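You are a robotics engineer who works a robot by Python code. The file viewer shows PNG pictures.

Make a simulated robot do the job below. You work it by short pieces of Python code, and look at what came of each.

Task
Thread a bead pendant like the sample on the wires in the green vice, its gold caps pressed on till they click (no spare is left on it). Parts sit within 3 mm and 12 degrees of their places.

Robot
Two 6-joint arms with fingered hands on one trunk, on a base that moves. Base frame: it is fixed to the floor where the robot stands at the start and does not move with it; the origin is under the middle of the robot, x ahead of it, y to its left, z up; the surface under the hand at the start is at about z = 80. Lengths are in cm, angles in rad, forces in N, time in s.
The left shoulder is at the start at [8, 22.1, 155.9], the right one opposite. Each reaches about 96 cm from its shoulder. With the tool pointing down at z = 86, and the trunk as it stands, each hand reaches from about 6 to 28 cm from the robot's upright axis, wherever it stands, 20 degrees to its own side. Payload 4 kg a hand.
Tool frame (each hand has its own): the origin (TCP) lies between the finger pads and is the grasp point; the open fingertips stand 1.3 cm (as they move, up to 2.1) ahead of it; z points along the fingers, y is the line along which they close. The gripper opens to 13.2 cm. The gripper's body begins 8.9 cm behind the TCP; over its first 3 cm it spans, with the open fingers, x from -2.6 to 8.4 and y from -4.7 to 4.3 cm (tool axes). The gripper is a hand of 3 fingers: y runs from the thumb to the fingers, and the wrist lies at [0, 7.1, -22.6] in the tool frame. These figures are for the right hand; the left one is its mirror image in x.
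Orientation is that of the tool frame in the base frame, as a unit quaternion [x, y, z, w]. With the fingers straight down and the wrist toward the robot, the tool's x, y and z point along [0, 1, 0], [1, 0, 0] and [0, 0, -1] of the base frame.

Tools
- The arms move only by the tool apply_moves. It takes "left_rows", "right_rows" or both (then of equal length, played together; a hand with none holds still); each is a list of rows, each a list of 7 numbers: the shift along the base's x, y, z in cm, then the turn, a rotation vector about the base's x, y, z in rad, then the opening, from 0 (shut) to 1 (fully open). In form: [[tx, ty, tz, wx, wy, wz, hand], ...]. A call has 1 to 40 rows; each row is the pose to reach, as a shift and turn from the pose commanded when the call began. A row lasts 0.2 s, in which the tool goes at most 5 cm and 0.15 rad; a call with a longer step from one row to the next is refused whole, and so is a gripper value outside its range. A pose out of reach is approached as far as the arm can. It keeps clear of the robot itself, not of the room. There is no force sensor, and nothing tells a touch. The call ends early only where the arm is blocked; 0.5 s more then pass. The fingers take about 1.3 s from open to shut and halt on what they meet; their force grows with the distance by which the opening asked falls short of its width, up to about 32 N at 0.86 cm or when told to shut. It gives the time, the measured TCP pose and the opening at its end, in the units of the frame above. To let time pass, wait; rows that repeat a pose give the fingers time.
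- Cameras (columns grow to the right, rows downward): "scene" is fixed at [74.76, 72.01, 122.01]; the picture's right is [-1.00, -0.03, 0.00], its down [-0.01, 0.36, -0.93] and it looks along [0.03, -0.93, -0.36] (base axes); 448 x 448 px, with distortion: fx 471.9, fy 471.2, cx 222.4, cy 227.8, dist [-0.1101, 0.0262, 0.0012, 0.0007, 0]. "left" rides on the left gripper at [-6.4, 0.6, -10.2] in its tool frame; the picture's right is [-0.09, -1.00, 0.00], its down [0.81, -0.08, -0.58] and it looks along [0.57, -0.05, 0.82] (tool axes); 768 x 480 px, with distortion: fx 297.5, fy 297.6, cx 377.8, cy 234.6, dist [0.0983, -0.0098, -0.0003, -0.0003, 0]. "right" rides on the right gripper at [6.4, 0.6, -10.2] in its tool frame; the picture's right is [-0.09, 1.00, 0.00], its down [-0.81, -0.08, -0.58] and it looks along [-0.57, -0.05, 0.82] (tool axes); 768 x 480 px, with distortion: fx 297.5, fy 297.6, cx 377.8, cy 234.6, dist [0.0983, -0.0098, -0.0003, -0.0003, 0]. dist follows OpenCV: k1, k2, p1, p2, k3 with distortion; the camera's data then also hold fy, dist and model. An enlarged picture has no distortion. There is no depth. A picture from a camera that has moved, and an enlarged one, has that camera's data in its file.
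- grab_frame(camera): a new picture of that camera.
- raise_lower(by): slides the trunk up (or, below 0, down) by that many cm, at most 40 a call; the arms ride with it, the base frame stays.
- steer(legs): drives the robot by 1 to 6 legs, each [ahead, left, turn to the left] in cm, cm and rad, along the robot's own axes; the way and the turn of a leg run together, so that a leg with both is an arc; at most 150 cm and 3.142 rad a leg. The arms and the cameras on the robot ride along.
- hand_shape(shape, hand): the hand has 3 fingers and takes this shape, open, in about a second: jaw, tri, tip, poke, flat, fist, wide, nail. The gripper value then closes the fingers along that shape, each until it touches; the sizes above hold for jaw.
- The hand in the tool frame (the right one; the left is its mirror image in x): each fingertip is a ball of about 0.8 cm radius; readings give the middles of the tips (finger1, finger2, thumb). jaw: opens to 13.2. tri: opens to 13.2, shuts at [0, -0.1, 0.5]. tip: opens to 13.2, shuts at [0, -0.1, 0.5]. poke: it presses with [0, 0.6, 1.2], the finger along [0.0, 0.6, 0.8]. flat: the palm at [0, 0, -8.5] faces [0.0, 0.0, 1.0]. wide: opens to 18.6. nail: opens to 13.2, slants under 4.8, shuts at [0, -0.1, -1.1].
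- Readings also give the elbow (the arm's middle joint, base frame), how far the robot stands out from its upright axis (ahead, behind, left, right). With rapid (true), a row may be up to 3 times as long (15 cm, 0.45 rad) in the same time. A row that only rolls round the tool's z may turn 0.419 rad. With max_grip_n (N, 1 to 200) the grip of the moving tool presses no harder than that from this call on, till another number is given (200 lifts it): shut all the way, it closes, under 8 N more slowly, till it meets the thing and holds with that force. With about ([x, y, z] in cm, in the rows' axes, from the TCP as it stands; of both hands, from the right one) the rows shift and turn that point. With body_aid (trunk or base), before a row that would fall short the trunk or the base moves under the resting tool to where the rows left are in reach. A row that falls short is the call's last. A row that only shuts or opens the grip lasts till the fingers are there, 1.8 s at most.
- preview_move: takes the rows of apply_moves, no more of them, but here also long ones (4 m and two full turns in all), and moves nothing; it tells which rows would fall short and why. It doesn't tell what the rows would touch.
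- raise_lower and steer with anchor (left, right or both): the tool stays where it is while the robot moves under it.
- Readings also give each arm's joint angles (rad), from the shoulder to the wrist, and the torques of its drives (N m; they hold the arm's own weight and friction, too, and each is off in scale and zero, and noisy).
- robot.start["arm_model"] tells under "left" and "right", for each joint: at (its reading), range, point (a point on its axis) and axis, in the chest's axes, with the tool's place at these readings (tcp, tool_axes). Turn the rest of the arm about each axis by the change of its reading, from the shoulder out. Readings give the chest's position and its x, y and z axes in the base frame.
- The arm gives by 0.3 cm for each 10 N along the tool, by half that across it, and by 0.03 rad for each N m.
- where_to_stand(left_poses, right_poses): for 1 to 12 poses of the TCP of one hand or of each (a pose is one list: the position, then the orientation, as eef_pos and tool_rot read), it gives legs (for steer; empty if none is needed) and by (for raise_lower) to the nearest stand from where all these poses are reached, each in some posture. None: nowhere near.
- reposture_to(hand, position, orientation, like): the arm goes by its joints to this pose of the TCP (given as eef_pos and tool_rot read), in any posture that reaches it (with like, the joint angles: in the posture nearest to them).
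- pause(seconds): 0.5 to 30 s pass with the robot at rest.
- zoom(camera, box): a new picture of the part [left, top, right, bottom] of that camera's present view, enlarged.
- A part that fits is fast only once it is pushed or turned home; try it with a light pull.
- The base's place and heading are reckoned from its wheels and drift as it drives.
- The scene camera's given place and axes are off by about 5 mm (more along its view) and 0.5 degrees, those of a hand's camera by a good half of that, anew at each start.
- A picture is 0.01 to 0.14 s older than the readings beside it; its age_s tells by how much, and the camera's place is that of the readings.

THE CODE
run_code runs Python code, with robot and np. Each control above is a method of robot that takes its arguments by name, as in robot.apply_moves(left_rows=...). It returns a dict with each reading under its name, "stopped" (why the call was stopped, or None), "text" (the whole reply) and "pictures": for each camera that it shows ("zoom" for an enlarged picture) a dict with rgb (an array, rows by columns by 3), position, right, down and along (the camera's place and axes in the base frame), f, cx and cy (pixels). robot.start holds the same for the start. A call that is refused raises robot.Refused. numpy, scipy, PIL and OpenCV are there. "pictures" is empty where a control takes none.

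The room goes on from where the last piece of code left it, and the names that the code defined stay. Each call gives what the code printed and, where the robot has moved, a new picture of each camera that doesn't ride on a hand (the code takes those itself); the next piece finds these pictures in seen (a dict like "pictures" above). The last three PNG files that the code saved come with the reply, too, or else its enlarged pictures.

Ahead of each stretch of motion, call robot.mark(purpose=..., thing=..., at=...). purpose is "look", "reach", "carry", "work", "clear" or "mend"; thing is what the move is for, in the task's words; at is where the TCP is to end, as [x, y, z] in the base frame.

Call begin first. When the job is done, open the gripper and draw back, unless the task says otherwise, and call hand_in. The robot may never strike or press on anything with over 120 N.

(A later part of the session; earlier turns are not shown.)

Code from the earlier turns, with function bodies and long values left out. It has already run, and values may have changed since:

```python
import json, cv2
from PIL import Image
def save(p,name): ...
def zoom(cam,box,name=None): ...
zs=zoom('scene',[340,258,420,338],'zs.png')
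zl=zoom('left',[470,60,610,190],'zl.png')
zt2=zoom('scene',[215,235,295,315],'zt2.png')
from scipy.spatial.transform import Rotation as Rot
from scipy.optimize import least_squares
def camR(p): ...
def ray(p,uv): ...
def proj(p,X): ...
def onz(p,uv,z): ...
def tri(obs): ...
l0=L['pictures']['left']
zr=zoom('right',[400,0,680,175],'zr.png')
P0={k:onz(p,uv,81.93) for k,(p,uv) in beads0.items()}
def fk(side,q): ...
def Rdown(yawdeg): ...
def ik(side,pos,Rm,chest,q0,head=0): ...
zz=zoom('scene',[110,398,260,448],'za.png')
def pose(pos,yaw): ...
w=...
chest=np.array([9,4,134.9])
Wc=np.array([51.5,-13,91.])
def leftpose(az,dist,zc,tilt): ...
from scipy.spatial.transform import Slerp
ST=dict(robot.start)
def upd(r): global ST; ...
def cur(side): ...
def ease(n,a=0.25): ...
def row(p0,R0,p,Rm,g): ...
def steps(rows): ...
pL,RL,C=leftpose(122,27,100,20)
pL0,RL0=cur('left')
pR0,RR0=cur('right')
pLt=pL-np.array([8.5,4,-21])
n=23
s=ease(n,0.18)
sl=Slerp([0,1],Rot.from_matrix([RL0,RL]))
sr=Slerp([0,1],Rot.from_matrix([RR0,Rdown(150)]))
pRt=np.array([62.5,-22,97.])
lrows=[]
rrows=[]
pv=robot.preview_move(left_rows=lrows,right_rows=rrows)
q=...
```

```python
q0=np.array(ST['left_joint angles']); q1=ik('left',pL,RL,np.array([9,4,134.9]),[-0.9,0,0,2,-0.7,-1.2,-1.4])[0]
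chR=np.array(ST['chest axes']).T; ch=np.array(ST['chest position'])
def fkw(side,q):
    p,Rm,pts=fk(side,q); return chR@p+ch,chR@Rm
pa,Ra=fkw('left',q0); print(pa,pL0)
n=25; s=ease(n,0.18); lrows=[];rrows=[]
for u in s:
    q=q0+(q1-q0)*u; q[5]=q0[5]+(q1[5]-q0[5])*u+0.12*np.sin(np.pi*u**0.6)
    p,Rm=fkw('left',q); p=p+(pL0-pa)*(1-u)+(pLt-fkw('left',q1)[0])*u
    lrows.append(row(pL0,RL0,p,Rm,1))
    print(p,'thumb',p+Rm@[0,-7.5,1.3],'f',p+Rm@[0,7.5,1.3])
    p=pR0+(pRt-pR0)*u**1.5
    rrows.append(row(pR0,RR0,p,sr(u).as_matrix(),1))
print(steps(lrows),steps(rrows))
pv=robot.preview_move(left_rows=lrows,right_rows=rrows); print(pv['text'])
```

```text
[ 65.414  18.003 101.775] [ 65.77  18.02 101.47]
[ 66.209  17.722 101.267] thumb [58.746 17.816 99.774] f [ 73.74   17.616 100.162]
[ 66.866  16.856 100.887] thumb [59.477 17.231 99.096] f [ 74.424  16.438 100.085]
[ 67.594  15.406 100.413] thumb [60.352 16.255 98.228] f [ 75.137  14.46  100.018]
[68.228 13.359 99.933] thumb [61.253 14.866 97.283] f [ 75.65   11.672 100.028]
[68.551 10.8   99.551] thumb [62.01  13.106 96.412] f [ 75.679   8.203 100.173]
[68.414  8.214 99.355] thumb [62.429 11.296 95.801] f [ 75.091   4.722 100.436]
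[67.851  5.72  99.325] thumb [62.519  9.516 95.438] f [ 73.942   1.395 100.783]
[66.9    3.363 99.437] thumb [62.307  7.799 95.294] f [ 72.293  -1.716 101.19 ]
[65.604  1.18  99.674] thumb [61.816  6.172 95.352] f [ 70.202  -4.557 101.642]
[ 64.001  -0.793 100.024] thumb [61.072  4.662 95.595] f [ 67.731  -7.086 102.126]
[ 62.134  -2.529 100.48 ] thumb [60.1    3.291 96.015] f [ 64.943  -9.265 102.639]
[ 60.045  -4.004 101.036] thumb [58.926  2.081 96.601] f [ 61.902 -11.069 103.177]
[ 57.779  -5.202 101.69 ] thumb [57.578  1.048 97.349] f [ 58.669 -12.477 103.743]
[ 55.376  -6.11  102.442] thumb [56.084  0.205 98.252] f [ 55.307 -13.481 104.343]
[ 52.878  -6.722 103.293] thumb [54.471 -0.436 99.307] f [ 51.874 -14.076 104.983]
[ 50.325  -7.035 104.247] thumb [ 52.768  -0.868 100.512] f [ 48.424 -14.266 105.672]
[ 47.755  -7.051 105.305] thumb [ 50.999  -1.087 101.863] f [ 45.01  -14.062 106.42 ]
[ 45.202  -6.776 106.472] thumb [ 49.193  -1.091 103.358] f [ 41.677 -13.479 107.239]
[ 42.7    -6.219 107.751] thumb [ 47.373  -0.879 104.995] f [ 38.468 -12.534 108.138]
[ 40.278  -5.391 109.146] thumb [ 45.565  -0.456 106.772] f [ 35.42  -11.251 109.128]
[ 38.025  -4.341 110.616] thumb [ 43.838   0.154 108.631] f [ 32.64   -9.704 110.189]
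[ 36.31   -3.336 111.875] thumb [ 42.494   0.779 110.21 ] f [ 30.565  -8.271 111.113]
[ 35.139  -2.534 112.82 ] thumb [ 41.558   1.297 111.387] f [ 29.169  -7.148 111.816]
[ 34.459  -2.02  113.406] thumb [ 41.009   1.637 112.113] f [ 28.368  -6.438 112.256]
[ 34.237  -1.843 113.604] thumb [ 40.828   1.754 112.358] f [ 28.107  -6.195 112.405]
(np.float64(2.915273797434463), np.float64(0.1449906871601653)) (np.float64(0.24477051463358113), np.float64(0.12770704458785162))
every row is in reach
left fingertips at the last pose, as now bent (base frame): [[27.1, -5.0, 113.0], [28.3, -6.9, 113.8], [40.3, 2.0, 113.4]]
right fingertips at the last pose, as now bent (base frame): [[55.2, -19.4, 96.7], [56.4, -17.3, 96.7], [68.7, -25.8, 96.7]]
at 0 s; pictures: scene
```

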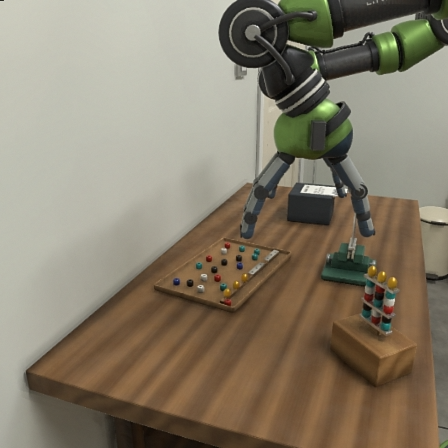

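```python
caps_s=np.array([[56.1,14.6,95],[55.25,16.25,95],[54.4,17.9,95]])
def build(e0,e13,e6,rel,n=26):
    s=ease(n,0.15); out=[]
    for u in s:
        q=q0+(q1-q0)*u
        q[0]=q0[0]+(q1[0]-q0[0])*u**e0
        w=1-(1-u)**e13
        q[1]=q0[1]+(q1[1]-q0[1])*u**1.15; q[3]=q0[3]+(q1[3]-q0[3])*w
        q[6]=q0[6]+(q1[6]-q0[6])*(1-(1-u)**e6)
        q[5]=q0[5]+(q1[5]-q0[5])*u+rel*np.sin(np.pi*u**0.6)
        p,Rm=fkw('left',q); p=p+(pL0-pa)*(1-u)+(pLt-fkw('left',q1)[0])*u
        out.append((p,Rm))
    return s,out
for e0,e13,e6,rel in [(2,1.0,1.2,0.12),(2,1.1,1.3,0.15),(2.3,1.15,1.3,0.15)]:
    s,out=build(e0,e13,e6,rel)
    tips=np.array([[p+Rm@[0,-7.5,1.3],p+Rm@[0,7.5,1.3]] for p,Rm in out]).reshape(-1,3)
    print(e0,e13,'min sample',np.linalg.norm(tips[:,None]-caps_s,axis=2).min(),'min y',tips[:,1].min(),'dist right axis',np.linalg.norm(tips[:,:2]-[61,-22],axis=1).min(),steps([row(pL0,RL0,p,Rm,1) for p,Rm in out]))
s,out=build(2,1.1,1.3,0.15,n=27)
for p,Rm in out: print(p,p+Rm@[0,-7.5,1.3],p+Rm@[0,7.5,1.3])
lrows=[row(pL0,RL0,p,Rm,1) for p,Rm in out]
rrows=[row(pR0,RR0,pR0+(pRt-pR0)*u**1.5,sr(u).as_matrix(),1) for u in s]
print(steps(lrows),steps(rrows))
pv=robot.preview_move(left_rows=lrows,right_rows=rrows); print(pv['text'])
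```

```text
2 1.0 min sample 6.442114299088924 min y -8.488710154147464 dist right axis 16.31900334517033 (np.float64(3.2703140461284614), np.float64(0.1272892837766679))
2 1.1 min sample 6.496064603268304 min y -8.585625498349945 dist right axis 15.82506593301995 (np.float64(3.2769125034725164), np.float64(0.14016097509218506))
2.3 1.15 min sample 6.517014463582391 min y -7.601989103928327 dist right axis 17.31834590718564 (np.float64(3.441955569263292), np.float64(0.13979098663245085))
[ 66.538  17.942 101.466] [59.088 18.014 99.91 ] [ 74.078  17.853 100.424]
[ 67.89   17.752 101.6  ] [60.543 18.045 99.63 ] [ 75.468  17.397 100.981]
[ 69.548  17.415 101.871] [62.392 18.092 99.365] [ 77.116  16.603 101.814]
[ 71.26   16.852 102.306] [64.426 18.084 99.187] [ 78.705  15.386 102.909]
[ 72.617  16.052 102.86 ] [66.232 17.935 99.168] [ 79.788  13.821 104.099]
[ 73.422  15.093 103.44 ] [67.561 17.624 99.295] [ 80.199  12.103 105.195]
[ 73.743  13.987 104.023] [68.47  17.149 99.534] [ 80.02   10.261 106.181]
[ 73.623  12.753 104.592] [68.996 16.514 99.861] [ 79.31    8.327 107.044]
[ 73.1    11.414 105.137] [ 69.165  15.732 100.257] [ 78.121   6.339 107.78 ]
[ 72.206   9.998 105.655] [ 69.001  14.819 100.712] [ 76.498   4.338 108.39 ]
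[ 70.969   8.534 106.144] [ 68.523  13.795 101.217] [ 74.484   2.362 108.883]
[ 69.418   7.052 106.61 ] [ 67.751  12.683 101.767] [ 72.12    0.452 109.273]
[ 67.58    5.583 107.059] [ 66.703  11.507 102.36 ] [ 69.446  -1.354 109.576]
[ 65.482   4.158 107.499] [ 65.398  10.295 102.996] [ 66.501  -3.022 109.812]
[ 63.152   2.808 107.941] [ 63.854   9.073 103.675] [ 63.325  -4.518 109.999]
[ 60.618   1.561 108.393] [ 62.091   7.871 104.399] [ 59.957  -5.814 110.159]
[ 57.91    0.444 108.867] [ 60.133   6.715 105.168] [ 56.438  -6.884 110.311]
[ 55.06   -0.519 109.369] [ 58.002   5.632 105.984] [ 52.809  -7.706 110.472]
[ 52.1    -1.305 109.907] [ 55.725   4.647 106.847] [ 49.112  -8.266 110.657]
[ 49.066  -1.899 110.487] [ 53.331   3.783 107.755] [ 45.39   -8.553 110.88 ]
[ 45.996  -2.288 111.109] [ 50.852   3.059 108.704] [ 41.689  -8.564 111.148]
[ 42.929  -2.465 111.769] [ 48.32    2.488 109.684] [ 38.055  -8.303 111.464]
[ 39.907  -2.434 112.455] [ 45.772   2.081 110.677] [ 34.533  -7.787 111.821]
[ 37.363  -2.249 113.041] [ 43.585   1.861 111.514] [ 31.617  -7.16  112.142]
[ 35.601  -2.04  113.42 ] [ 42.044   1.777 112.058] [ 29.626  -6.633 112.345]
[ 34.573  -1.893 113.589] [ 41.131   1.756 112.316] [ 28.479  -6.301 112.418]
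[ 34.237  -1.843 113.604] [ 40.828   1.754 112.358] [ 28.107  -6.195 112.405]
(np.float64(3.1561955390296466), np.float64(0.13587532305964858)) (np.float64(0.22506190176457158), np.float64(0.11407383067760188))
every row is in reach
left fingertips at the last pose, as now bent (base frame): [[27.1, -5.0, 113.0], [28.3, -6.9, 113.8], [40.3, 2.0, 113.4]]
right fingertips at the last pose, as now bent (base frame): [[55.2, -19.4, 96.7], [56.4, -17.3, 96.7], [68.7, -25.8, 96.7]]
at 0 s; pictures: scene
```

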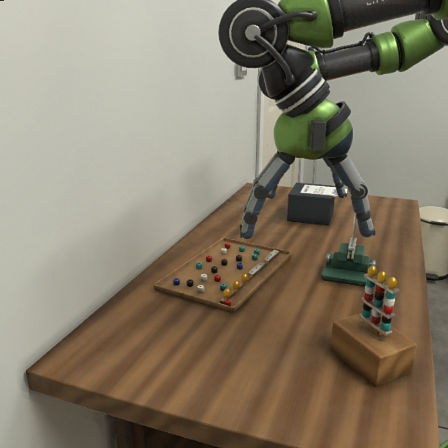

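```python
pL,RL,C=leftpose(122,30,100,22); pLt=pL-np.array([8.5,4,-21])
q1,e,pts=ik('left',pL,RL,np.array([9,4,134.9]),[-0.9,0,0,2,-0.7,-1.2,-1.4]); print(q1,e,pL,pts[3],pts[5])
s,out=build(2.2,1.0,1.25,0.12,n=25)
tips=np.array([[p+Rm@[0,-7.5,1.3],p+Rm@[0,7.5,1.3]] for p,Rm in out]).reshape(-1,3)
dmin=np.linalg.norm(tips[:,None]-caps_s,axis=2).min(); print(dmin,tips[:,1].min())
lrows=[row(pL0,RL0,p,Rm,1) for p,Rm in out]
rrows=[row(pR0,RR0,pR0+(pRt-pR0)*u**1.5,sr(u).as_matrix(),1) for u in s]
print(steps(lrows),steps(rrows))
pv=robot.preview_move(left_rows=lrows,right_rows=rrows); print(pv['text'])
if dmin>5.5 and pv['text'].startswith('every row') and steps(lrows)[1]<0.15:
    robot.mark(purpose='reach',thing='beads in the tray',at=[71,-18,97])
    r=upd(robot.apply_moves(left_rows=lrows,right_rows=rrows)); print(r['text'])
    if not r['stopped']:
        r=upd(robot.steer(legs=[[8.5,4,0]])); print(r['text'])
```

```text
[-0.904 -0.298  0.     2.457 -0.655 -1.673 -1.774] 6.315131113529556e-14 [41.281  4.487 92.94 ] [11.97  31.91  97.966] [ 30.816   7.903 113.86 ]
6.457066155464484 -6.174416910401856
(np.float64(3.5264382666837535), np.float64(0.13259258996928994)) (np.float64(0.24099456292860738), np.float64(0.12319973713180997))
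every row is in reach
left fingertips at the last pose, as now bent (base frame): [[25.7, -2.7, 113.3], [26.9, -4.5, 114.2], [38.9, 4.3, 113.8]]
right fingertips at the last pose, as now bent (base frame): [[55.2, -19.4, 96.7], [56.4, -17.3, 96.7], [68.7, -25.8, 96.7]]
t: 6.4
left_eef_pos: [32.61, 0.38, 114.31]
left_tool_rot: [0.86, -0.474, 0.165, 0.094]
left_finger_gap: 13.19
left_shape: jaw
left_fingertips: [[-1.2, 7.42, 0.52], [1.21, 7.38, 0.49], [-0.05, -7.48, 0.34]]
left_joint angles: [-0.916, -0.297, 0.0, 2.47, -0.663, -1.693, -1.772]
left_joint torques: [-0.28, 0.98, -0.89, 7.97, -0.33, 0.48, 0.06]
left_elbow: [3.64, 27.8, 119.02]
right_eef_pos: [62.28, -21.92, 97.16]
right_tool_rot: [-0.5, 0.866, 0.003, -0.001]
right_finger_gap: 13.18
right_shape: jaw
right_fingertips: [[1.19, 7.37, 0.57], [-1.12, 7.35, 0.53], [0.02, -7.58, 0.46]]
right_joint angles: [-0.073, 0.272, 0.0, 1.382, -0.417, -1.089, -2.457]
right_joint torques: [0.41, 16.79, -0.03, 8.79, -0.56, 0.44, -0.17]
right_elbow: [21.47, -21.44, 120.74]
left joints allow a turn about the tool's z of: [1.047, -0.349]
right joints allow a turn about the tool's z of: [5.585, -0.349]
trunk travel left (down, up): [-81.2, 2.8]
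robot x, y, heading: [0.21, 0.17, -0.001]
stands out: [70.1, 29.0, 36.3, 29.9]
chest position: [0.34, 0.02, 155.85]
chest axes: [[1.0, 0.0, -0.0018], [0.0, 1.0, 0.0001], [0.0018, -0.0001, 1.0]]
t: 8.5
left_eef_pos: [40.87, 4.33, 114.2]
left_tool_rot: [0.86, -0.474, 0.165, 0.093]
left_finger_gap: 13.19
left_shape: jaw
left_fingertips: [[-1.2, 7.42, 0.52], [1.21, 7.38, 0.49], [-0.05, -7.48, 0.34]]
left_joint angles: [-0.916, -0.297, 0.0, 2.47, -0.663, -1.691, -1.772]
left_joint torques: [0.52, 1.59, -0.82, 7.07, -0.25, 0.63, 0.01]
left_elbow: [12.07, 31.83, 118.67]
right_eef_pos: [70.45, -17.98, 97.29]
right_tool_rot: [-0.502, 0.865, 0.003, 0.0]
right_finger_gap: 13.18
right_shape: jaw
right_fingertips: [[1.19, 7.37, 0.57], [-1.12, 7.35, 0.53], [0.02, -7.58, 0.46]]
right_joint angles: [-0.073, 0.272, 0.0, 1.382, -0.417, -1.089, -2.457]
right_joint torques: [0.6, 17.69, 0.03, 8.6, -0.63, 0.59, -0.08]
right_elbow: [30.18, -17.04, 120.74]
trunk travel left (down, up): [-81.2, 2.8]
robot x, y, heading: [8.54, 3.79, 0.003]
stands out: [70.0, 29.0, 36.3, 30.0]
chest position: [8.38, 3.81, 155.98]
chest axes: [[1.0, 0.0001, -0.0001], [-0.0001, 1.0, 0.0006], [0.0001, -0.0006, 1.0]]
at 8 s; pictures: scene
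```

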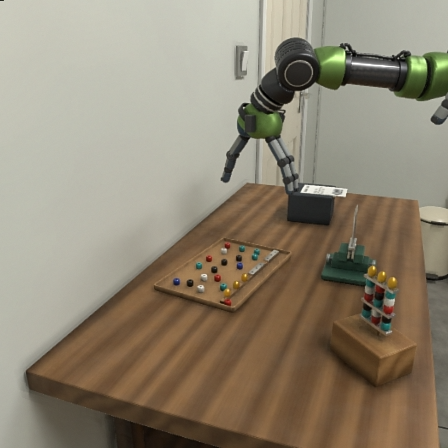

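```python
def grab(cam,name=None):
    r=robot.grab_frame(camera=cam); p=r['pictures'][cam]
    if name: save(p,name)
    return p
l1=grab('left','l1.png'); r1=grab('right','r1.png')
st1=dict(ST)
print([onz(l0,uv,85.3) for uv in [(449,55),(553,13),(480,172),(555,150)]])
zw=zoom('scene',[318,196,393,271],'zw.png')
```

```text
[array([60.931, 13.204, 85.3  ]), array([54.52 , 10.473, 85.3  ]), array([55.864, 21.913, 85.3  ]), array([50.065, 19.452, 85.3  ])]
at 8 s; pictures: l1.png, r1.png, zw.png
```

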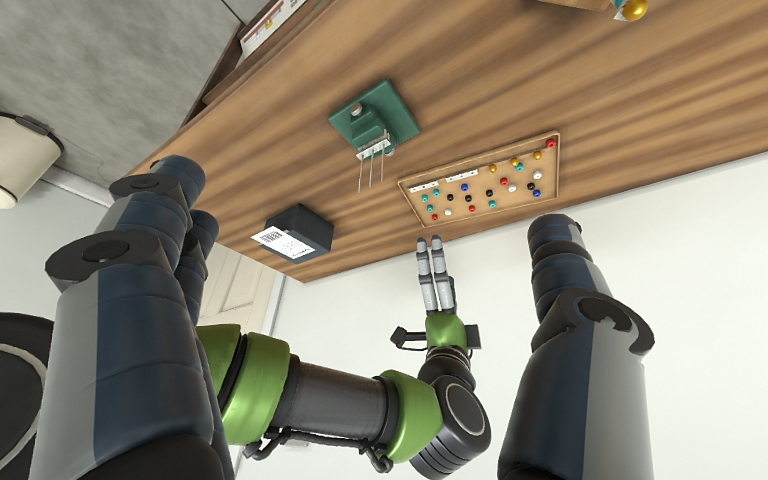

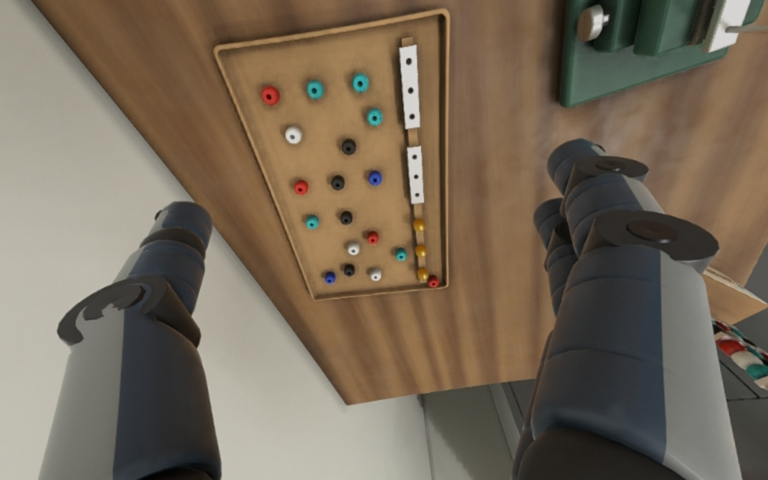

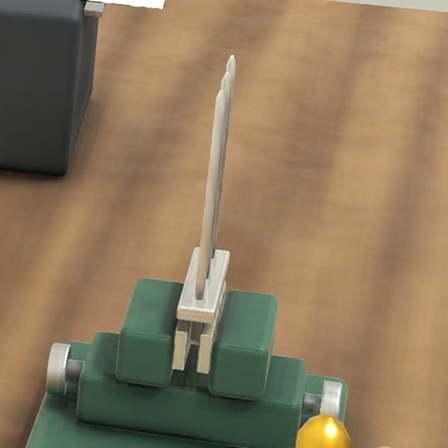

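```python
l1v=zoom('left',[290,90,460,196],'l1v.png'); l1t=zoom('left',[385,120,577,240],'l1t.png')
r1a=zoom('right',[230,30,470,180],'r1a.png'); r1b=zoom('right',[260,165,476,300]); save(r1b,'r1b_.jpg')
robot.mark(purpose='reach',thing='beads in the tray',at=[70.5,-18,97.3])
r=upd(robot.raise_lower(by=-21,anchor='right')); print(r['text'])
```

```text
t: 12.2
left_eef_pos: [41.0, 4.35, 93.37]
left_tool_rot: [0.86, -0.474, 0.165, 0.094]
left_finger_gap: 13.19
left_shape: jaw
left_fingertips: [[-1.2, 7.42, 0.52], [1.21, 7.38, 0.49], [-0.05, -7.48, 0.34]]
left_joint angles: [-0.918, -0.295, 0.0, 2.471, -0.663, -1.695, -1.772]
left_joint torques: [0.21, 1.87, -0.93, 7.67, -0.31, 0.49, 0.02]
left_elbow: [12.03, 31.66, 97.87]
right_eef_pos: [70.59, -17.98, 97.26]
right_tool_rot: [-0.502, 0.865, 0.002, -0.001]
right_finger_gap: 13.18
right_shape: jaw
right_fingertips: [[1.19, 7.37, 0.57], [-1.12, 7.35, 0.53], [0.02, -7.58, 0.46]]
right_joint angles: [-0.073, 0.415, 0.0, 1.81, -0.367, -1.62, -2.679]
right_joint torques: [0.55, 19.1, -0.18, 7.7, -0.57, 0.49, -0.2]
right_elbow: [34.98, -16.56, 102.19]
trunk travel left (down, up): [-60.2, 23.8]
robot x, y, heading: [8.56, 3.8, 0.003]
stands out: [70.1, 29.0, 36.3, 29.9]
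chest position: [8.79, 4.01, 134.98]
chest axes: [[1.0, 0.0001, -0.0019], [-0.0001, 1.0, 0.0001], [0.0019, -0.0001, 1.0]]
at 12 s; pictures: scene, l1v.png, l1t.png, r1a.png
```

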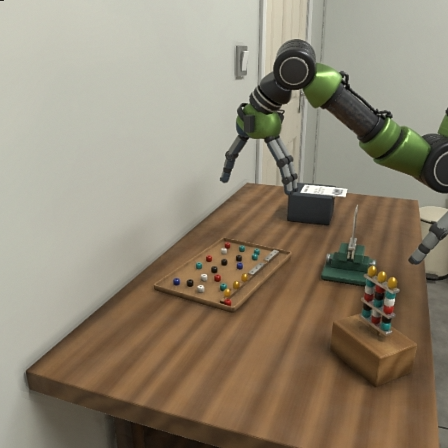

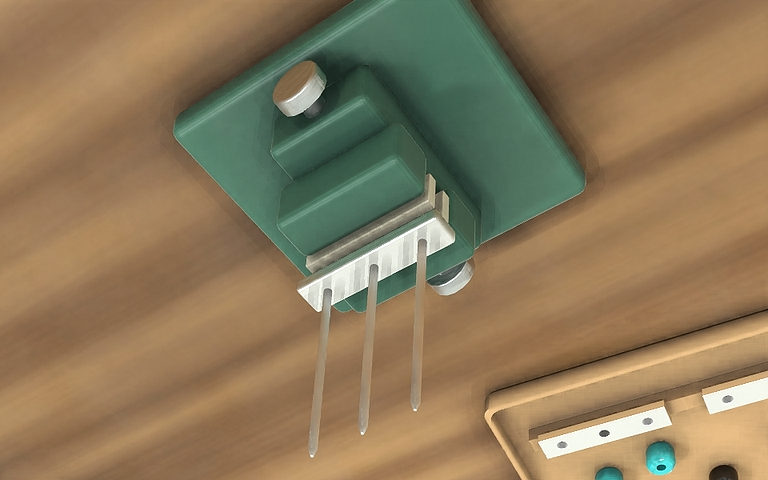

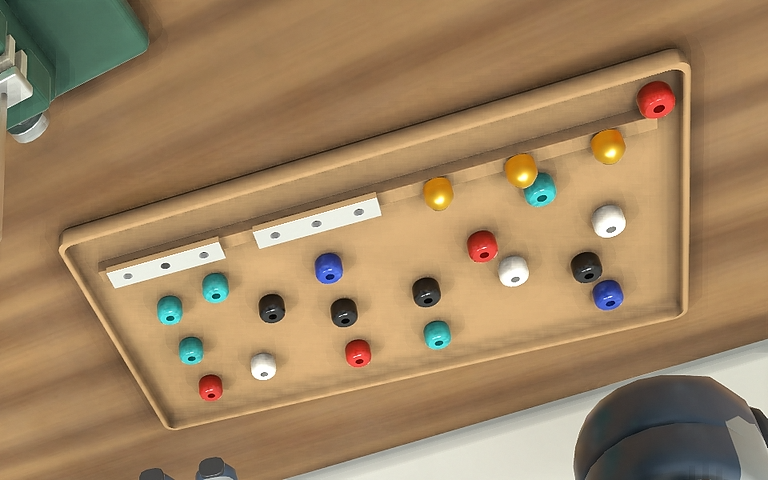

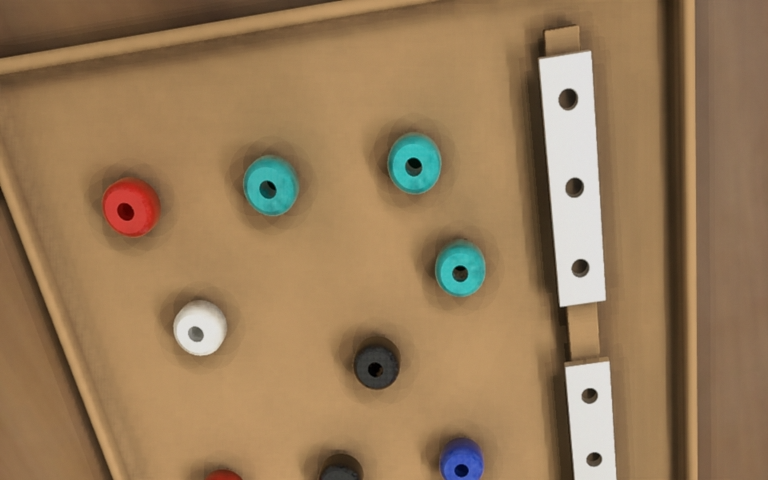

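```python
r=upd(robot.hand_shape(shape='tip',hand='right')); print(r['text'])
l2=grab('left','l2.png'); r2=grab('right','r2.png')
uv=proj(l2,[51.5,-13,91]); print(uv)
l2v=zoom('left',[uv[0]-104,uv[1]-65,uv[0]+104,uv[1]+65],'l2v.png')
```

```text
t: 13.1
left_eef_pos: [41.0, 4.34, 93.34]
left_tool_rot: [0.86, -0.474, 0.165, 0.094]
left_finger_gap: 13.19
left_shape: jaw
left_fingertips: [[-1.2, 7.42, 0.52], [1.21, 7.38, 0.49], [-0.05, -7.48, 0.34]]
left_joint angles: [-0.918, -0.295, 0.0, 2.47, -0.663, -1.693, -1.772]
left_joint torques: [0.34, 1.27, -0.44, 7.36, -0.23, 0.55, 0.07]
left_elbow: [12.03, 31.66, 97.87]
right_eef_pos: [70.58, -17.98, 97.23]
right_tool_rot: [-0.501, 0.866, 0.003, -0.002]
right_finger_gap: 13.18
right_shape: tip
right_fingertips: [[1.19, 7.37, 0.57], [-1.12, 7.35, 0.53], [0.02, -7.58, 0.46]]
right_joint angles: [-0.073, 0.417, 0.0, 1.808, -0.367, -1.618, -2.679]
right_joint torques: [0.25, 18.45, -0.28, 7.45, -0.58, 0.6, -0.12]
right_elbow: [34.98, -16.56, 102.19]
trunk travel left (down, up): [-60.2, 23.8]
robot x, y, heading: [8.56, 3.8, 0.003]
stands out: [70.1, 29.0, 36.3, 29.9]
chest position: [8.78, 4.01, 134.97]
chest axes: [[1.0, 0.0001, -0.0019], [-0.0001, 1.0, 0.0001], [0.0019, -0.0001, 1.0]]
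[358.475 317.293]
at 13 s; pictures: scene, l2.png, r2.png, l2v.png
```

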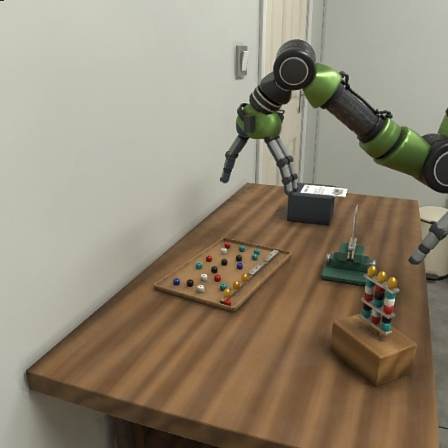

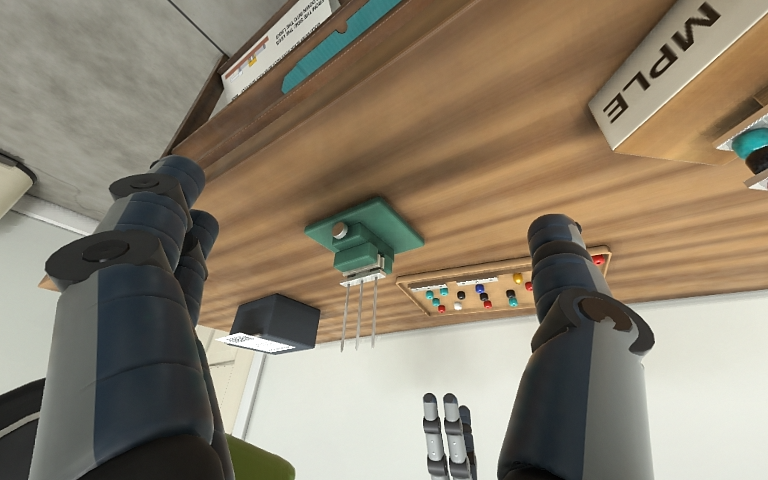

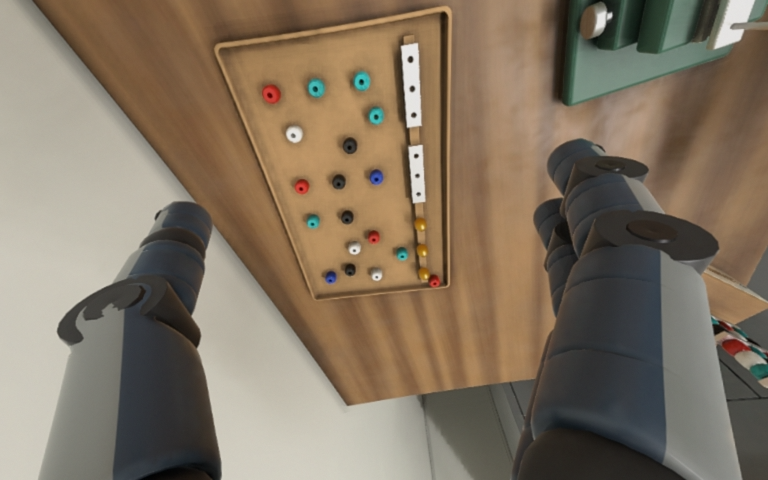

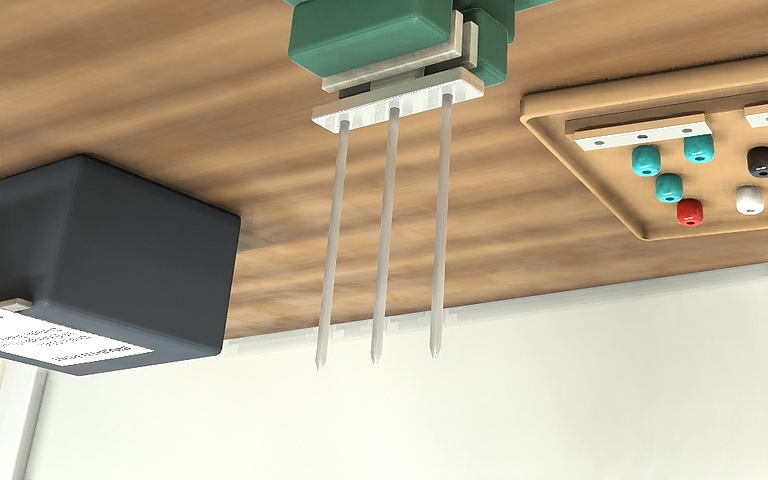

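```python
from scipy.ndimage import map_coordinates, gaussian_filter
def zoomat(cam,p,X,half=None,name=None):
    uv=proj(p,X)
    if cam=='scene': h=half or 37.5; box=[uv[0]-h,uv[1]-h,uv[0]+h,uv[1]+h]
    else: h=half or 64; box=[uv[0]-h,uv[1]-h*.625,uv[0]+h,uv[1]+h*.625]
    W,H=(448,448) if cam=='scene' else (768,480)
    dx=max(0,-box[0])-max(0,box[2]-W); dy=max(0,-box[1])-max(0,box[3]-H)
    box=[float(box[0]+dx),float(box[1]+dy),float(box[2]+dx),float(box[3]+dy)]
    return zoom(cam,box,name)
def rect(p,X,half=0.9,res=0.01,ax=None):
    g=np.arange(-half,half+1e-9,res); gx,gy=np.meshgrid(g,g)
    ex,ey=(np.array([1.,0,0]),np.array([0,1.,0])) if ax is None else ax
    Pw=np.array(X)+gx.reshape(-1,1)*ex+gy.reshape(-1,1)*ey
    uv=proj(p,Pw).astype(np.float32).reshape(len(g),len(g),2)
    return cv2.remap(p['rgb'],uv[...,0],uv[...,1],cv2.INTER_CUBIC),g
def findhole(p,X,r=0.225,search=0.5,ax=None,d=0.04):
    im,g=rect(p,X,search+r+0.15,0.01,ax); I=np.log(im.astype(np.float32).sum(2)+40)
    k=np.arange(-int((r+d)*100)-3,int((r+d)*100)+4)*0.01; rr=np.hypot(*np.meshgrid(k,k))
    o=np.exp(-((rr-r-d)/0.025)**2); i=np.exp(-((rr-r+d)/0.025)**2)
    sc=cv2.filter2D(I,-1,(o/o.sum()-i/i.sum()).astype(np.float32))
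    gx,gy=np.meshgrid(g,g); sc[np.hypot(gx,gy)>search]=-9
    a,b=np.unravel_index(sc.argmax(),sc.shape)
    ex,ey=(np.array([1.,0,0]),np.array([0,1.,0])) if ax is None else ax
    Xn=np.array(X)+g[b]*ex+g[a]*ey
    v=im.copy(); cv2.circle(v,(int(b),int(a)),int(r*100),(255,0,255),1)
    return Xn,proj(p,Xn),float(sc[a,b]),v
def sheet(ims,name,w=8,sz=128):
    ims=[cv2.resize(i,(sz,sz)) for i in ims]
    while len(ims)%w: ims.append(np.zeros((sz,sz,3),np.uint8))
    Image.fromarray(np.vstack([np.hstack(ims[i:i+w]) for i in range(0,len(ims),w)])).save(name)
for i,uv in enumerate([(334,94),(313,112),(292,130),(254,164),(231,184),(208,205)]): P0['H%d'%i]=onz(zt2,uv,81.86)
ims=[];OBS=[]
for k,X in P0.items():
    z=zoomat('right',r2,X); Xn,uv,sc,v=findhole(z,X,search=0.7); ims.append(v); OBS.append(('r','r2',k,z,uv)); print(k,Xn-X,round(sc,2))
sheet(ims,'s1.png')
```

```text
R1 [ 0.095 -0.545  0.   ] 0.66
W1 [ 0.065 -0.585  0.   ] 0.48
T1 [ 0.095 -0.625  0.   ] 0.83
T2 [ 0.065 -0.635  0.   ] 0.92
T3 [ 0.065 -0.615  0.   ] 0.89
K1 [ 0.045 -0.635  0.   ] 0.79
K2 [ 0.055 -0.605  0.   ] 0.92
B1 [ 0.075 -0.645  0.   ] 0.82
R2 [ 0.115 -0.645  0.   ] 0.73
T4 [ 0.085 -0.545  0.   ] 0.78
K3 [ 0.055 -0.545  0.   ] 1.12
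W2 [ 0.075 -0.575  0.   ] 0.64
R3 [ 0.075 -0.585  0.   ] 0.79
B2 [ 0.095 -0.525  0.   ] 0.79
K4 [ 0.065 -0.535  0.   ] 1.02
W3 [ 0.075 -0.495  0.   ] 0.62
T5 [ 0.045 -0.535  0.   ] 0.84
R4 [ 0.025 -0.455  0.   ] 0.81
H0 [ 0.065 -0.675  0.   ] 1.31
H1 [ 0.025 -0.675  0.   ] 1.31
H2 [ 0.005 -0.615  0.   ] 1.22
H3 [ 0.035 -0.555  0.   ] 1.16
H4 [ 0.015 -0.525  0.   ] 1.1
H5 [ 0.025 -0.525  0.   ] 1.03
at 13 s; pictures: s1.png
```

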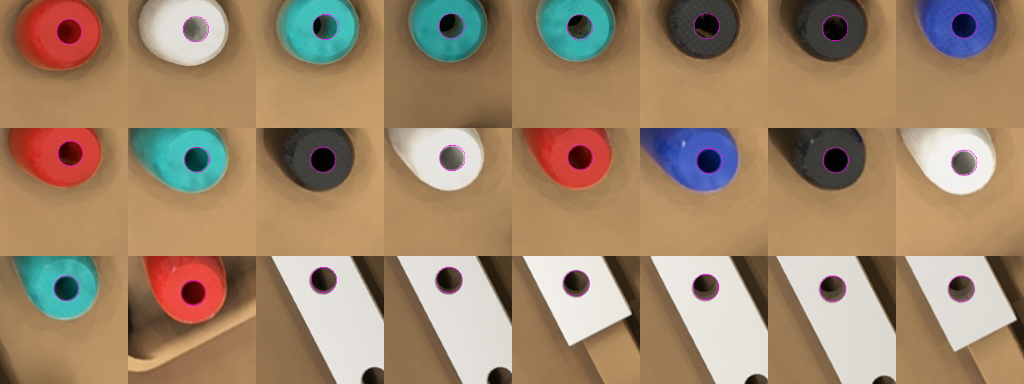

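```python
S1=seen['scene']
ims=[]
PR={o[2]:onz(o[3],o[4],P0[o[2]][2]) for o in OBS}
for k,X in P0.items():
    z=zoomat('scene',S1,X); Xn,uv,sc,v=findhole(z,X,search=0.3,d=0.05); ims.append(v); OBS.append(('s','s',k,z,uv))
def inview(p,X,m=15):
    uv=proj(p,X); H,W=p['rgb'].shape[:2]; return m<uv[0]<W-m and m<uv[1]<H-m
sheet(ims,'s1.png'); ims=[]
for k,X in PR.items():
    Xn,uv,sc,v=findhole(l1t,X,search=0.7,d=0.05); ims.append(v); OBS.append(('l','l1',k,l1t,uv)); print(k,Xn-X,round(sc,2))
for k,X in PR.items():
    if inview(zr,X):
        Xn,uv,sc,v=findhole(zr,X,search=0.6); ims.append(v); OBS.append(('r','r0',k,zr,uv)); print('r0',k,Xn-X,round(sc,2))
sheet(ims,'s2.png')
lw=zoomat('left',l2,[51.5,-13,91],half=64,name='lw.png')
```

```text
R1 [-0.285  0.555  0.   ] 0.75
W1 [-0.265  0.525  0.   ] 0.48
T1 [-0.265  0.545  0.   ] 0.79
T2 [-0.235  0.505  0.   ] 0.85
T3 [-0.225  0.475  0.   ] 0.93
K1 [-0.245  0.475  0.   ] 1.02
K2 [-0.245  0.475  0.   ] 1.12
B1 [-0.245  0.455  0.   ] 0.87
R2 [-0.295  0.485  0.   ] 0.78
T4 [-0.285  0.455  0.   ] 0.82
K3 [-0.265  0.445  0.   ] 1.13
W2 [-0.265  0.425  0.   ] 0.48
R3 [-0.255  0.415  0.   ] 0.79
B2 [-0.295  0.415  0.   ] 0.86
K4 [-0.275  0.415  0.   ] 1.15
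W3 [-0.265  0.385  0.   ] 0.55
T5 [-0.235  0.375  0.   ] 0.87
R4 [-0.215  0.325  0.   ] 0.93
H0 [-0.175  0.475  0.   ] 0.46
H1 [-0.165  0.455  0.   ] 1.02
H2 [-0.175  0.435  0.   ] 0.59
H3 [-0.185  0.415  0.   ] 0.53
H4 [-0.175  0.385  0.   ] 0.57
H5 [-0.185  0.365  0.   ] 0.56
r0 R1 [-0.075  0.595  0.   ] 0.06
r0 W1 [-0.245  0.015  0.   ] 0.15
r0 T1 [-0.175  0.095  0.   ] 0.06
r0 T2 [-0.195  0.085  0.   ] 0.08
r0 T3 [0.165 0.215 0.   ] 0.1
r0 K1 [0.005 0.595 0.   ] 0.11
r0 H0 [0.445 0.355 0.   ] 0.33
r0 H1 [-0.005 -0.515  0.   ] 0.34
r0 H2 [-0.015 -0.555  0.   ] 0.35
at 13 s; pictures: s1.png, s2.png, lw.png
```

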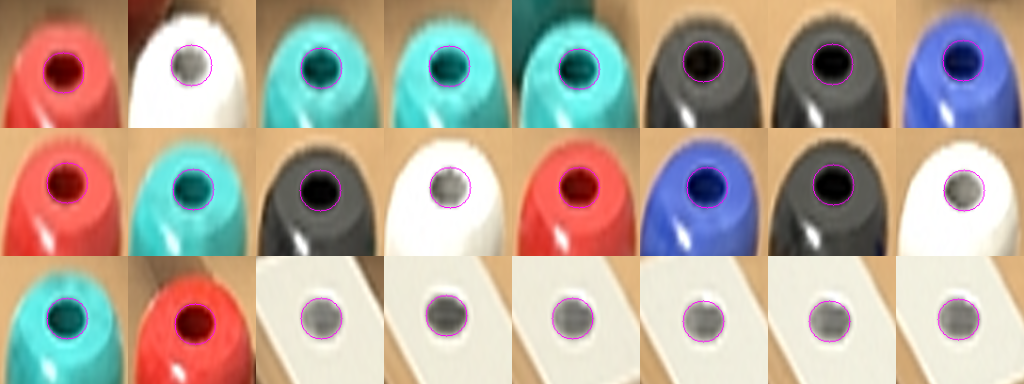

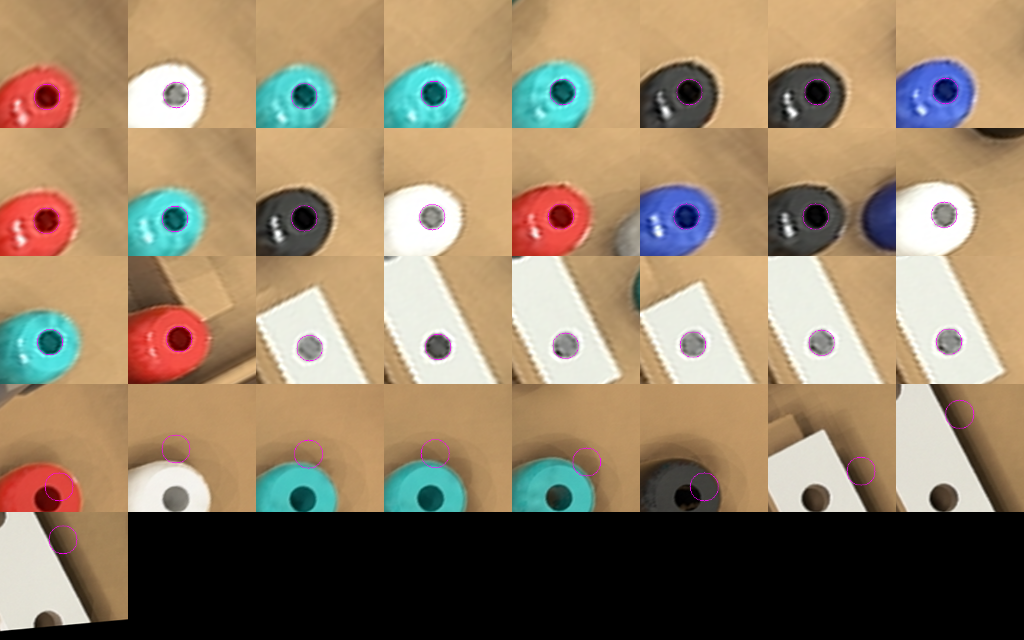

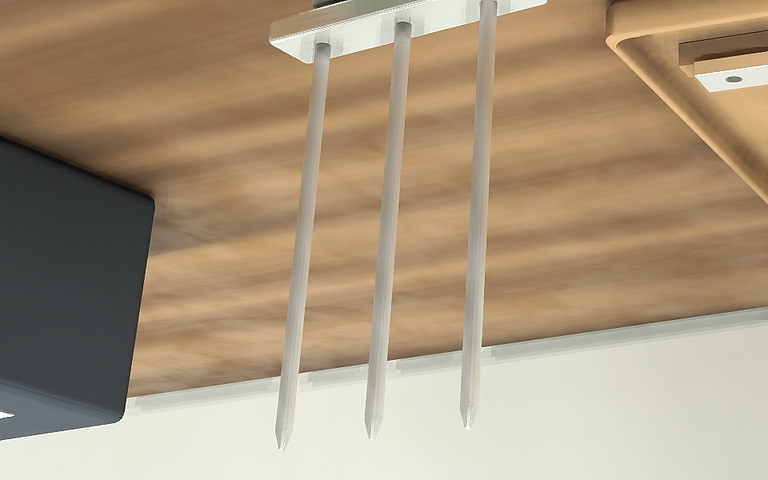

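```python
OBS=[o for o in OBS if o[1]!='r0']
for k,X in P0.items():
    if inview(zr,X):
        Xn,uv,sc,v=findhole(zr,X+[-0.2,0.2,0],search=0.5)
        if sc>0.4: OBS.append(('r','r0',k,zr,uv))
        print(k,Xn-X,round(sc,2))
def crop(p,uv,h=16,k=8):
    x,y=int(round(uv[0])),int(round(uv[1]))
    a=cv2.copyMakeBorder(p['rgb'],h,h+1,h,h+1,cv2.BORDER_CONSTANT)[y:y+2*h+1,x:x+2*h+1]
    a=cv2.resize(a,None,fx=k,fy=k,interpolation=cv2.INTER_CUBIC)
    c=(int((uv[0]-x+h+.5)*k),int((uv[1]-y+h+.5)*k)); cv2.drawMarker(a,c,(255,0,255),cv2.MARKER_CROSS,14,1); return a
WO=[('l','l2','tA',lw,(281,451)),('l','l2','tB',lw,(371,440)),('l','l2','tC',lw,(468,430)),
('l','l1','tA',l1v,(312,458)),('l','l1','tB',l1v,(363,435)),('l','l1','tC',l1v,(415,411)),
('s','s','tA',zw,(232,55)),('s','s','tB',zw,(226,72)),('s','s','tC',zw,(220,90)),
('l','l2','bA',l2v,(344,122)),('l','l2','bB',l2v,(394,109)),('l','l2','bC',l2v,(446,95)),
('l','l1','bA',l1v,(328,291)),('l','l1','bB',l1v,(374,267)),('l','l1','bC',l1v,(422,241)),('s','s','bC',zw,(200,296))]
sheet([crop(o[3],o[4]) for o in WO],'s1.png',w=4,sz=264)
r2w=zoom('right',[640,0,768,80],'r2w.png')
```

```text
R1 [-0.155  0.245  0.   ] 0.68
W1 [-0.175  0.195  0.   ] 0.52
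T1 [-0.155  0.165  0.   ] 0.71
T2 [-0.195  0.135  0.   ] 0.69
T3 [-0.195  0.145  0.   ] 0.75
K1 [-0.205  0.135  0.   ] 0.83
H0 [-0.175  0.095  0.   ] 1.16
H1 [-0.215  0.095  0.   ] 1.24
at 13 s; pictures: s1.png, r2w.png
```

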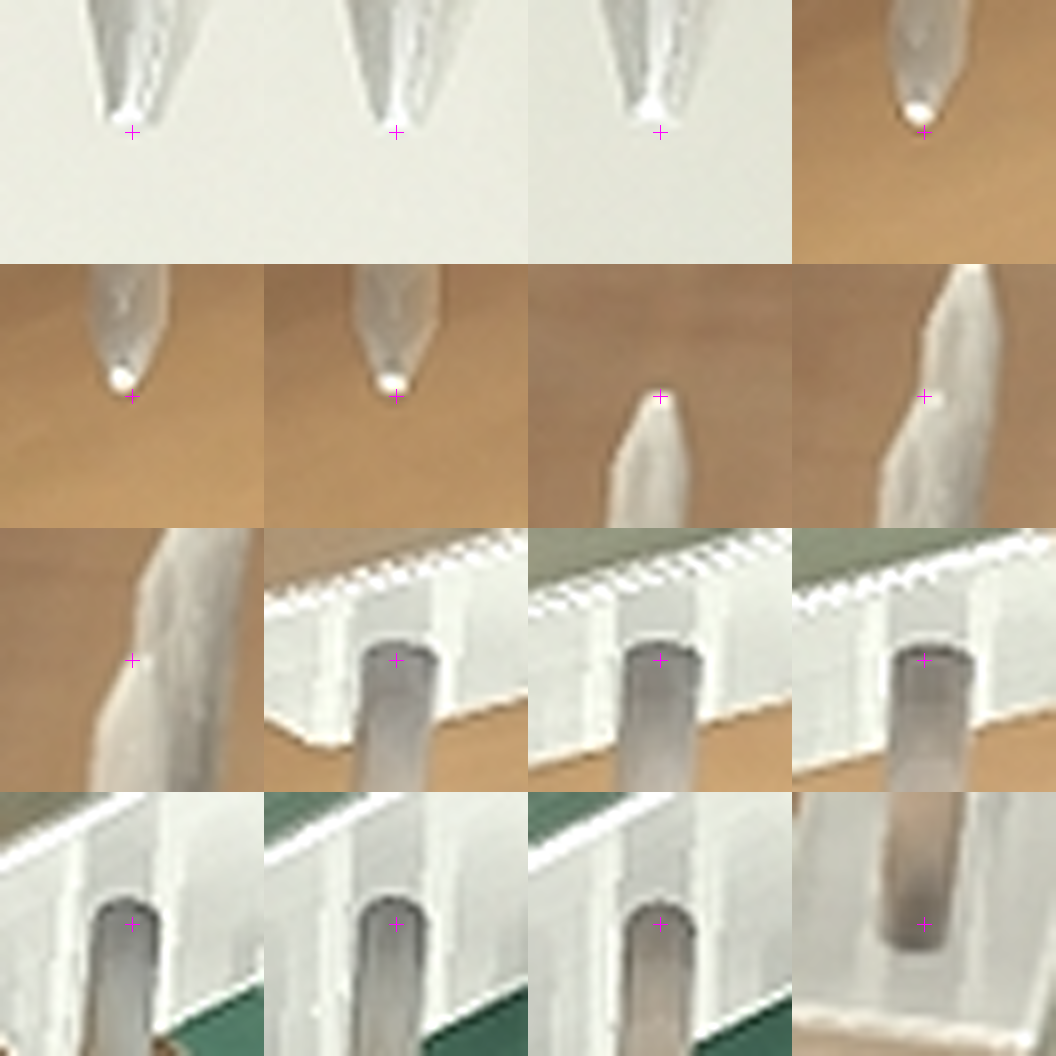

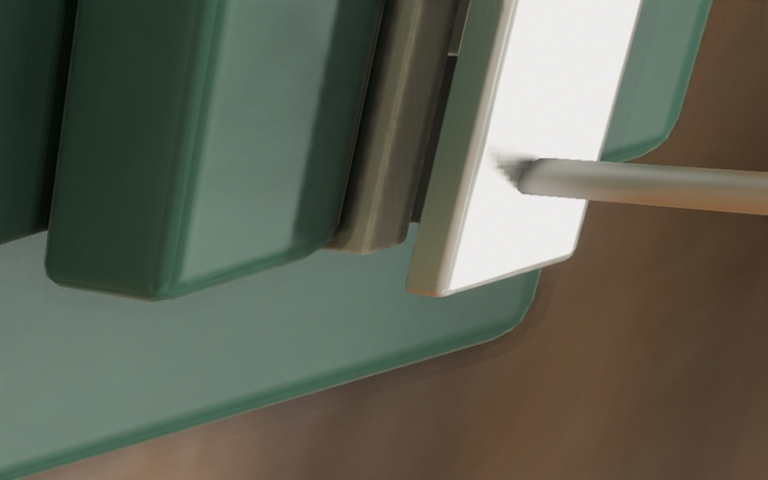

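```python
WO=[('l','l2','tA',lw,(281,449.8)),('l','l2','tB',lw,(371.2,439.2)),('l','l2','tC',lw,(467.3,428.6)),
('l','l1','tA',l1v,(311.4,456.3)),('l','l1','tB',l1v,(361.8,433.7)),('l','l1','tC',l1v,(414.6,410)),
('s','s','tA',zw,(232,54.6)),('s','s','tB',zw,(226.7,71.8)),('s','s','tC',zw,(221,89.6)),
('l','l2','bA',l2v,(344.4,121.8)),('l','l2','bB',l2v,(394.4,108.8)),('l','l2','bC',l2v,(447,95.2)),
('l','l1','bA',l1v,(327.4,290.8)),('l','l1','bB',l1v,(373.6,266.6)),('l','l1','bC',l1v,(421.8,241.3)),('s','s','bC',zw,(199,297.7)),('r','r2','bC',r2w,(533,176))]
OBS+=WO
CAL={'r':np.zeros(6),'l':np.zeros(6),'s':np.zeros(6)}
def corr(p,c,v=None):
    q=dict(p); Rn=camR(p); Rt=Rot.from_rotvec(c[3:]).as_matrix()@Rn; pos=np.array(p['position'])+Rn.T@c[:3]
    if v is not None:
        Rv=Rot.from_rotvec(v[3:6]).as_matrix(); piv=pos if len(v)==6 else v[6:9]
        pos=piv+Rv@(pos-piv)+v[:3]; Rt=Rt@Rv.T
    q['position']=pos; q['right'],q['down'],q['along']=Rt; return q
PT={k:v.copy() for k,v in PR.items()}
for k,X in zip('ABC',[(50.9,-15,94.3),(51.4,-13.2,94.3),(51.9,-11.4,94.3)]): PT['t'+k]=np.array(X); PT['b'+k]=np.array(X)-[0,0,7.4]
def bundle(OBS,verbose=True,extra=None):
    pk=sorted({o[2] for o in OBS}); vk=sorted({o[1] for o in OBS if o[1]!='s'})
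    pi={k:18+6*len(vk)+3*i for i,k in enumerate(pk)}; vi={k:18+6*i for i,k in enumerate(vk)}; ci={'r':0,'l':6,'s':12}
    x0=np.r_[CAL['r'],CAL['l'],CAL['s'],np.zeros(6*len(vk)),np.concatenate([PT[k] for k in pk])]
    Rn=np.array([camR(o[3]) for o in OBS]); Cn=np.array([o[3]['position'] for o in OBS],float)
    nd=np.array([camR(o[3])@ray(o[3],o[4])[1] for o in OBS]); ff=np.array([o[3]['f'] for o in OBS])
    I=lambda a:np.array(a)[:,None]+np.arange(3)
    ic=I([ci[o[0]] for o in OBS]); ip=I([pi[o[2]] for o in OBS]); iv=I([vi.get(o[1],0) for o in OBS]); mv=np.array([o[1]!='s' for o in OBS])[:,None]
    bk=[k for k in pk if k[0] in 'RWTKB' and len(k)==2]
    def res(x):
        C=Cn+np.einsum('nji,nj->ni',Rn,x[ic])+x[iv]*mv
        d=Rot.from_rotvec(-x[iv+3]*mv).apply(x[ip]-C)
        c=Rot.from_rotvec(x[ic+3]).apply(np.einsum('nij,nj->ni',Rn,d))
        return (c[:,:2]/c[:,2:]-nd[:,:2]/nd[:,2:])*c[:,2:]
    sig=np.array([0.02 if o[0]=='s' else 0.012 for o in OBS])[:,None]
    def f(x):
        r=[(res(x)/sig).ravel(),x[0:3]/.2,x[3:6]/.004,x[6:9]/.2,x[9:12]/.004,x[12:15]/.5,x[15:18]/.008]
        for k in vk:
            v=x[vi[k]:vi[k]+6]
            r.append(v/([.5,.5,.05,.001,.001,.006] if k in('r0','l0') else [.03,.03,.03,.001,.001,.001]))
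        zb=np.array([x[pi[k]+2] for k in bk]); r.append((zb-zb.mean())/0.01)
        if extra: r.append(extra(lambda k:x[pi[k]:pi[k]+3]))
        return np.concatenate(r)
    s=least_squares(f,x0,loss='soft_l1',f_scale=2.5); x=s.x
    cov=np.linalg.inv(s.jac.T@s.jac); sd=np.sqrt(np.diag(cov))
    for k in ci: CAL[k]=x[ci[k]:ci[k]+6].copy()
    for k in pk: PT[k]=x[pi[k]:pi[k]+3].copy()
    VW={k:x[vi[k]:vi[k]+6] for k in vk}
    if verbose:
        for k in ci: print(k,CAL[k][:3],CAL[k][3:]*1000,'sd',sd[ci[k]:ci[k]+3],sd[ci[k]+3:ci[k]+6]*1000)
        for k in vk: print(k,VW[k][:3],VW[k][3:]*1000)
        e=np.linalg.norm(res(x),axis=1); print('rms',np.sqrt((e**2).mean()),[(OBS[i][1],OBS[i][2],round(e[i],3)) for i in np.argsort(-e)[:5]])
    return VW,{k:sd[pi[k]:pi[k]+3] for k in pk}
VW,SD=bundle(OBS)
for k in PT: print(k,PT[k],SD[k])
```

```text
r [0.192 0.1   0.137] [-0.167  2.165  0.271] sd [0.142 0.14  0.142] [1.559 1.893 2.13 ]
l [0.022 0.083 0.07 ] [2.107 0.799 0.352] sd [0.139 0.145 0.144] [1.366 2.118 1.64 ]
s [ 0.143 -0.222  0.19 ] [0.612 1.937 4.782] sd [0.231 0.164 0.249] [0.893 2.306 1.302]
l1 [-0.009 -0.     0.011] [-0.399 -0.017 -0.445]
l2 [ 0.011 -0.001 -0.011] [ 0.265 -0.024  0.419]
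r0 [ 0.108 -0.403  0.037] [-0.124 -0.199 -0.473]
r2 [-0.002  0.004 -0.014] [-0.285 -0.201 -0.048]
rms 0.006084600129780742 [('s', 'H0', np.float64(0.017)), ('s', 'T3', np.float64(0.015)), ('s', 'T2', np.float64(0.013)), ('s', 'H5', np.float64(0.013)), ('s', 'H4', np.float64(0.013))]
R1 [ 76.392 -23.981  81.932] [0.149 0.151 0.165]
W1 [ 77.119 -20.834  81.934] [0.148 0.148 0.165]
T1 [ 73.22  -22.339  81.932] [0.145 0.146 0.165]
T2 [ 70.042 -20.698  81.937] [0.141 0.142 0.165]
T3 [ 70.561 -18.061  81.936] [0.14  0.14  0.164]
K1 [ 73.857 -17.354  81.938] [0.142 0.142 0.165]
K2 [ 76.861 -15.295  81.934] [0.145 0.143 0.165]
B1 [ 73.69  -13.644  81.935] [0.141 0.14  0.164]
R2 [ 80.035 -16.927  81.935] [0.15  0.147 0.165]
T4 [ 81.862 -13.406  81.936] [0.151 0.147 0.165]
K3 [ 78.686 -11.765  81.936] [0.146 0.143 0.165]
W2 [80.517 -8.238 81.933] [0.147 0.143 0.165]
R3 [77.937 -8.174 81.935] [0.144 0.141 0.165]
B2 [85.512 -6.355 81.932] [0.154 0.148 0.165]
K4 [82.91  -5.93  81.934] [0.15  0.145 0.165]
W3 [80.805 -3.651 81.934] [0.147 0.143 0.165]
T5 [76.702 -4.497 81.936] [0.142 0.139 0.164]
R4 [75.808  1.193 81.937] [0.141 0.138 0.165]
H0 [ 66.274 -19.767  81.9  ] [0.138 0.139 0.164]
H1 [ 67.144 -18.088  81.907] [0.137 0.138 0.164]
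H2 [ 67.999 -16.408  81.907] [0.137 0.137 0.164]
H3 [ 69.558 -13.41   81.902] [0.137 0.136 0.164]
H4 [ 70.419 -11.734  81.913] [0.137 0.136 0.164]
H5 [ 71.282 -10.063  81.913] [0.137 0.136 0.164]
tA [ 51.188 -15.049  94.181] [0.131 0.133 0.15 ]
bA [ 51.167 -15.024  87.   ] [0.133 0.137 0.161]
tB [ 51.782 -13.261  94.174] [0.13  0.131 0.149]
bB [ 51.762 -13.237  86.989] [0.132 0.135 0.16 ]
tC [ 52.374 -11.47   94.175] [0.129 0.13  0.149]
bC [ 52.343 -11.441  86.994] [0.13  0.13  0.157]
at 13 s; pictures: none, as the robot has not moved
```

```python
def cs(p): return corr(p,CAL['s'])
def cr(p): return corr(p,CAL['r'])
def cl(p): return corr(p,CAL['l'])
def onvert(p,uv,xy):
    o,d=ray(p,uv); t=((np.array(xy[:2])-o[:2])@d[:2])/(d[:2]@d[:2]); return o+d*t
X,e=tri([(cs(zs),(329,176)),(cl(zl),(499,424))]); print(X,e)
c0=onz(cs(zs),(329,176),93.2)
for uv in [(329,176),(329,188),(309,309),(308,321),(292,404),(291,417)]: print(onvert(cs(zs),uv,c0))
def side(p,X,half=1.2,res=0.01):
    o=np.array(p['position']); d=np.array(X)-o; d/=np.linalg.norm(d); ex=np.cross(d,[0,0,1]); ex/=np.linalg.norm(ex); ey=np.cross(d,ex)
    im,g=rect(p,X,half,res,(ex,ey)); im=im.copy(); n=len(g)
    for t in np.arange(-1,1.01,0.5):
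        c=int(round((t+half)/res)); cv2.line(im,(c,0),(c,10),(255,0,255),1); cv2.line(im,(0,c),(10,c),(255,0,255),1)
    print('elev',np.degrees(np.arcsin(-d[2])))
    return im
z1=zoomat('left',l2,PT['T3']); z2=zoomat('scene',S1,PT['W3']); z3=zoomat('scene',S1,[74.4,-3.7,82.3])
z4=zoomat('right',r2,[75.9,0,82.3],name='z4.png'); z5=zoomat('right',r2,[73,-6.6,82.3])
sheet([side(cl(z1),PT['R1']),side(cs(z2),PT['W3']),side(cs(z3),[72.87,-6.65,82.5]),side(cs(zs),[54.4,17.9,94])],'s1.png',w=2,sz=482)
for a,b in [((164,238),(438,193)),((118,279),(520,170)),((68,323),(608,146))]: print('cap',tri([(cs(zt2),a),(cl(l1t),b)]))
```

```text
[53.619 18.554 93.722] [0.05259216790498148, 0.052592167904971565]
[53.167 17.519 93.2  ]
[53.128 17.534 92.884]
[53.146 17.527 89.529]
[53.127 17.535 89.195]
[53.188 17.511 86.792]
[53.166 17.519 86.419]
elev 18.750582552444865
elev 27.993953248063956
elev 26.82158971471725
elev 26.075670983114176
cap (array([72.838, -7.017, 82.129]), [0.0180864784037634, 0.018086478403785227])
cap (array([74.363, -4.045, 82.125]), [0.02054947654090991, 0.02054947654091508])
cap (array([75.919, -1.02 , 82.145]), [0.016866011059734374, 0.016866011059741882])
at 13 s; pictures: z4.png, s1.png
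```

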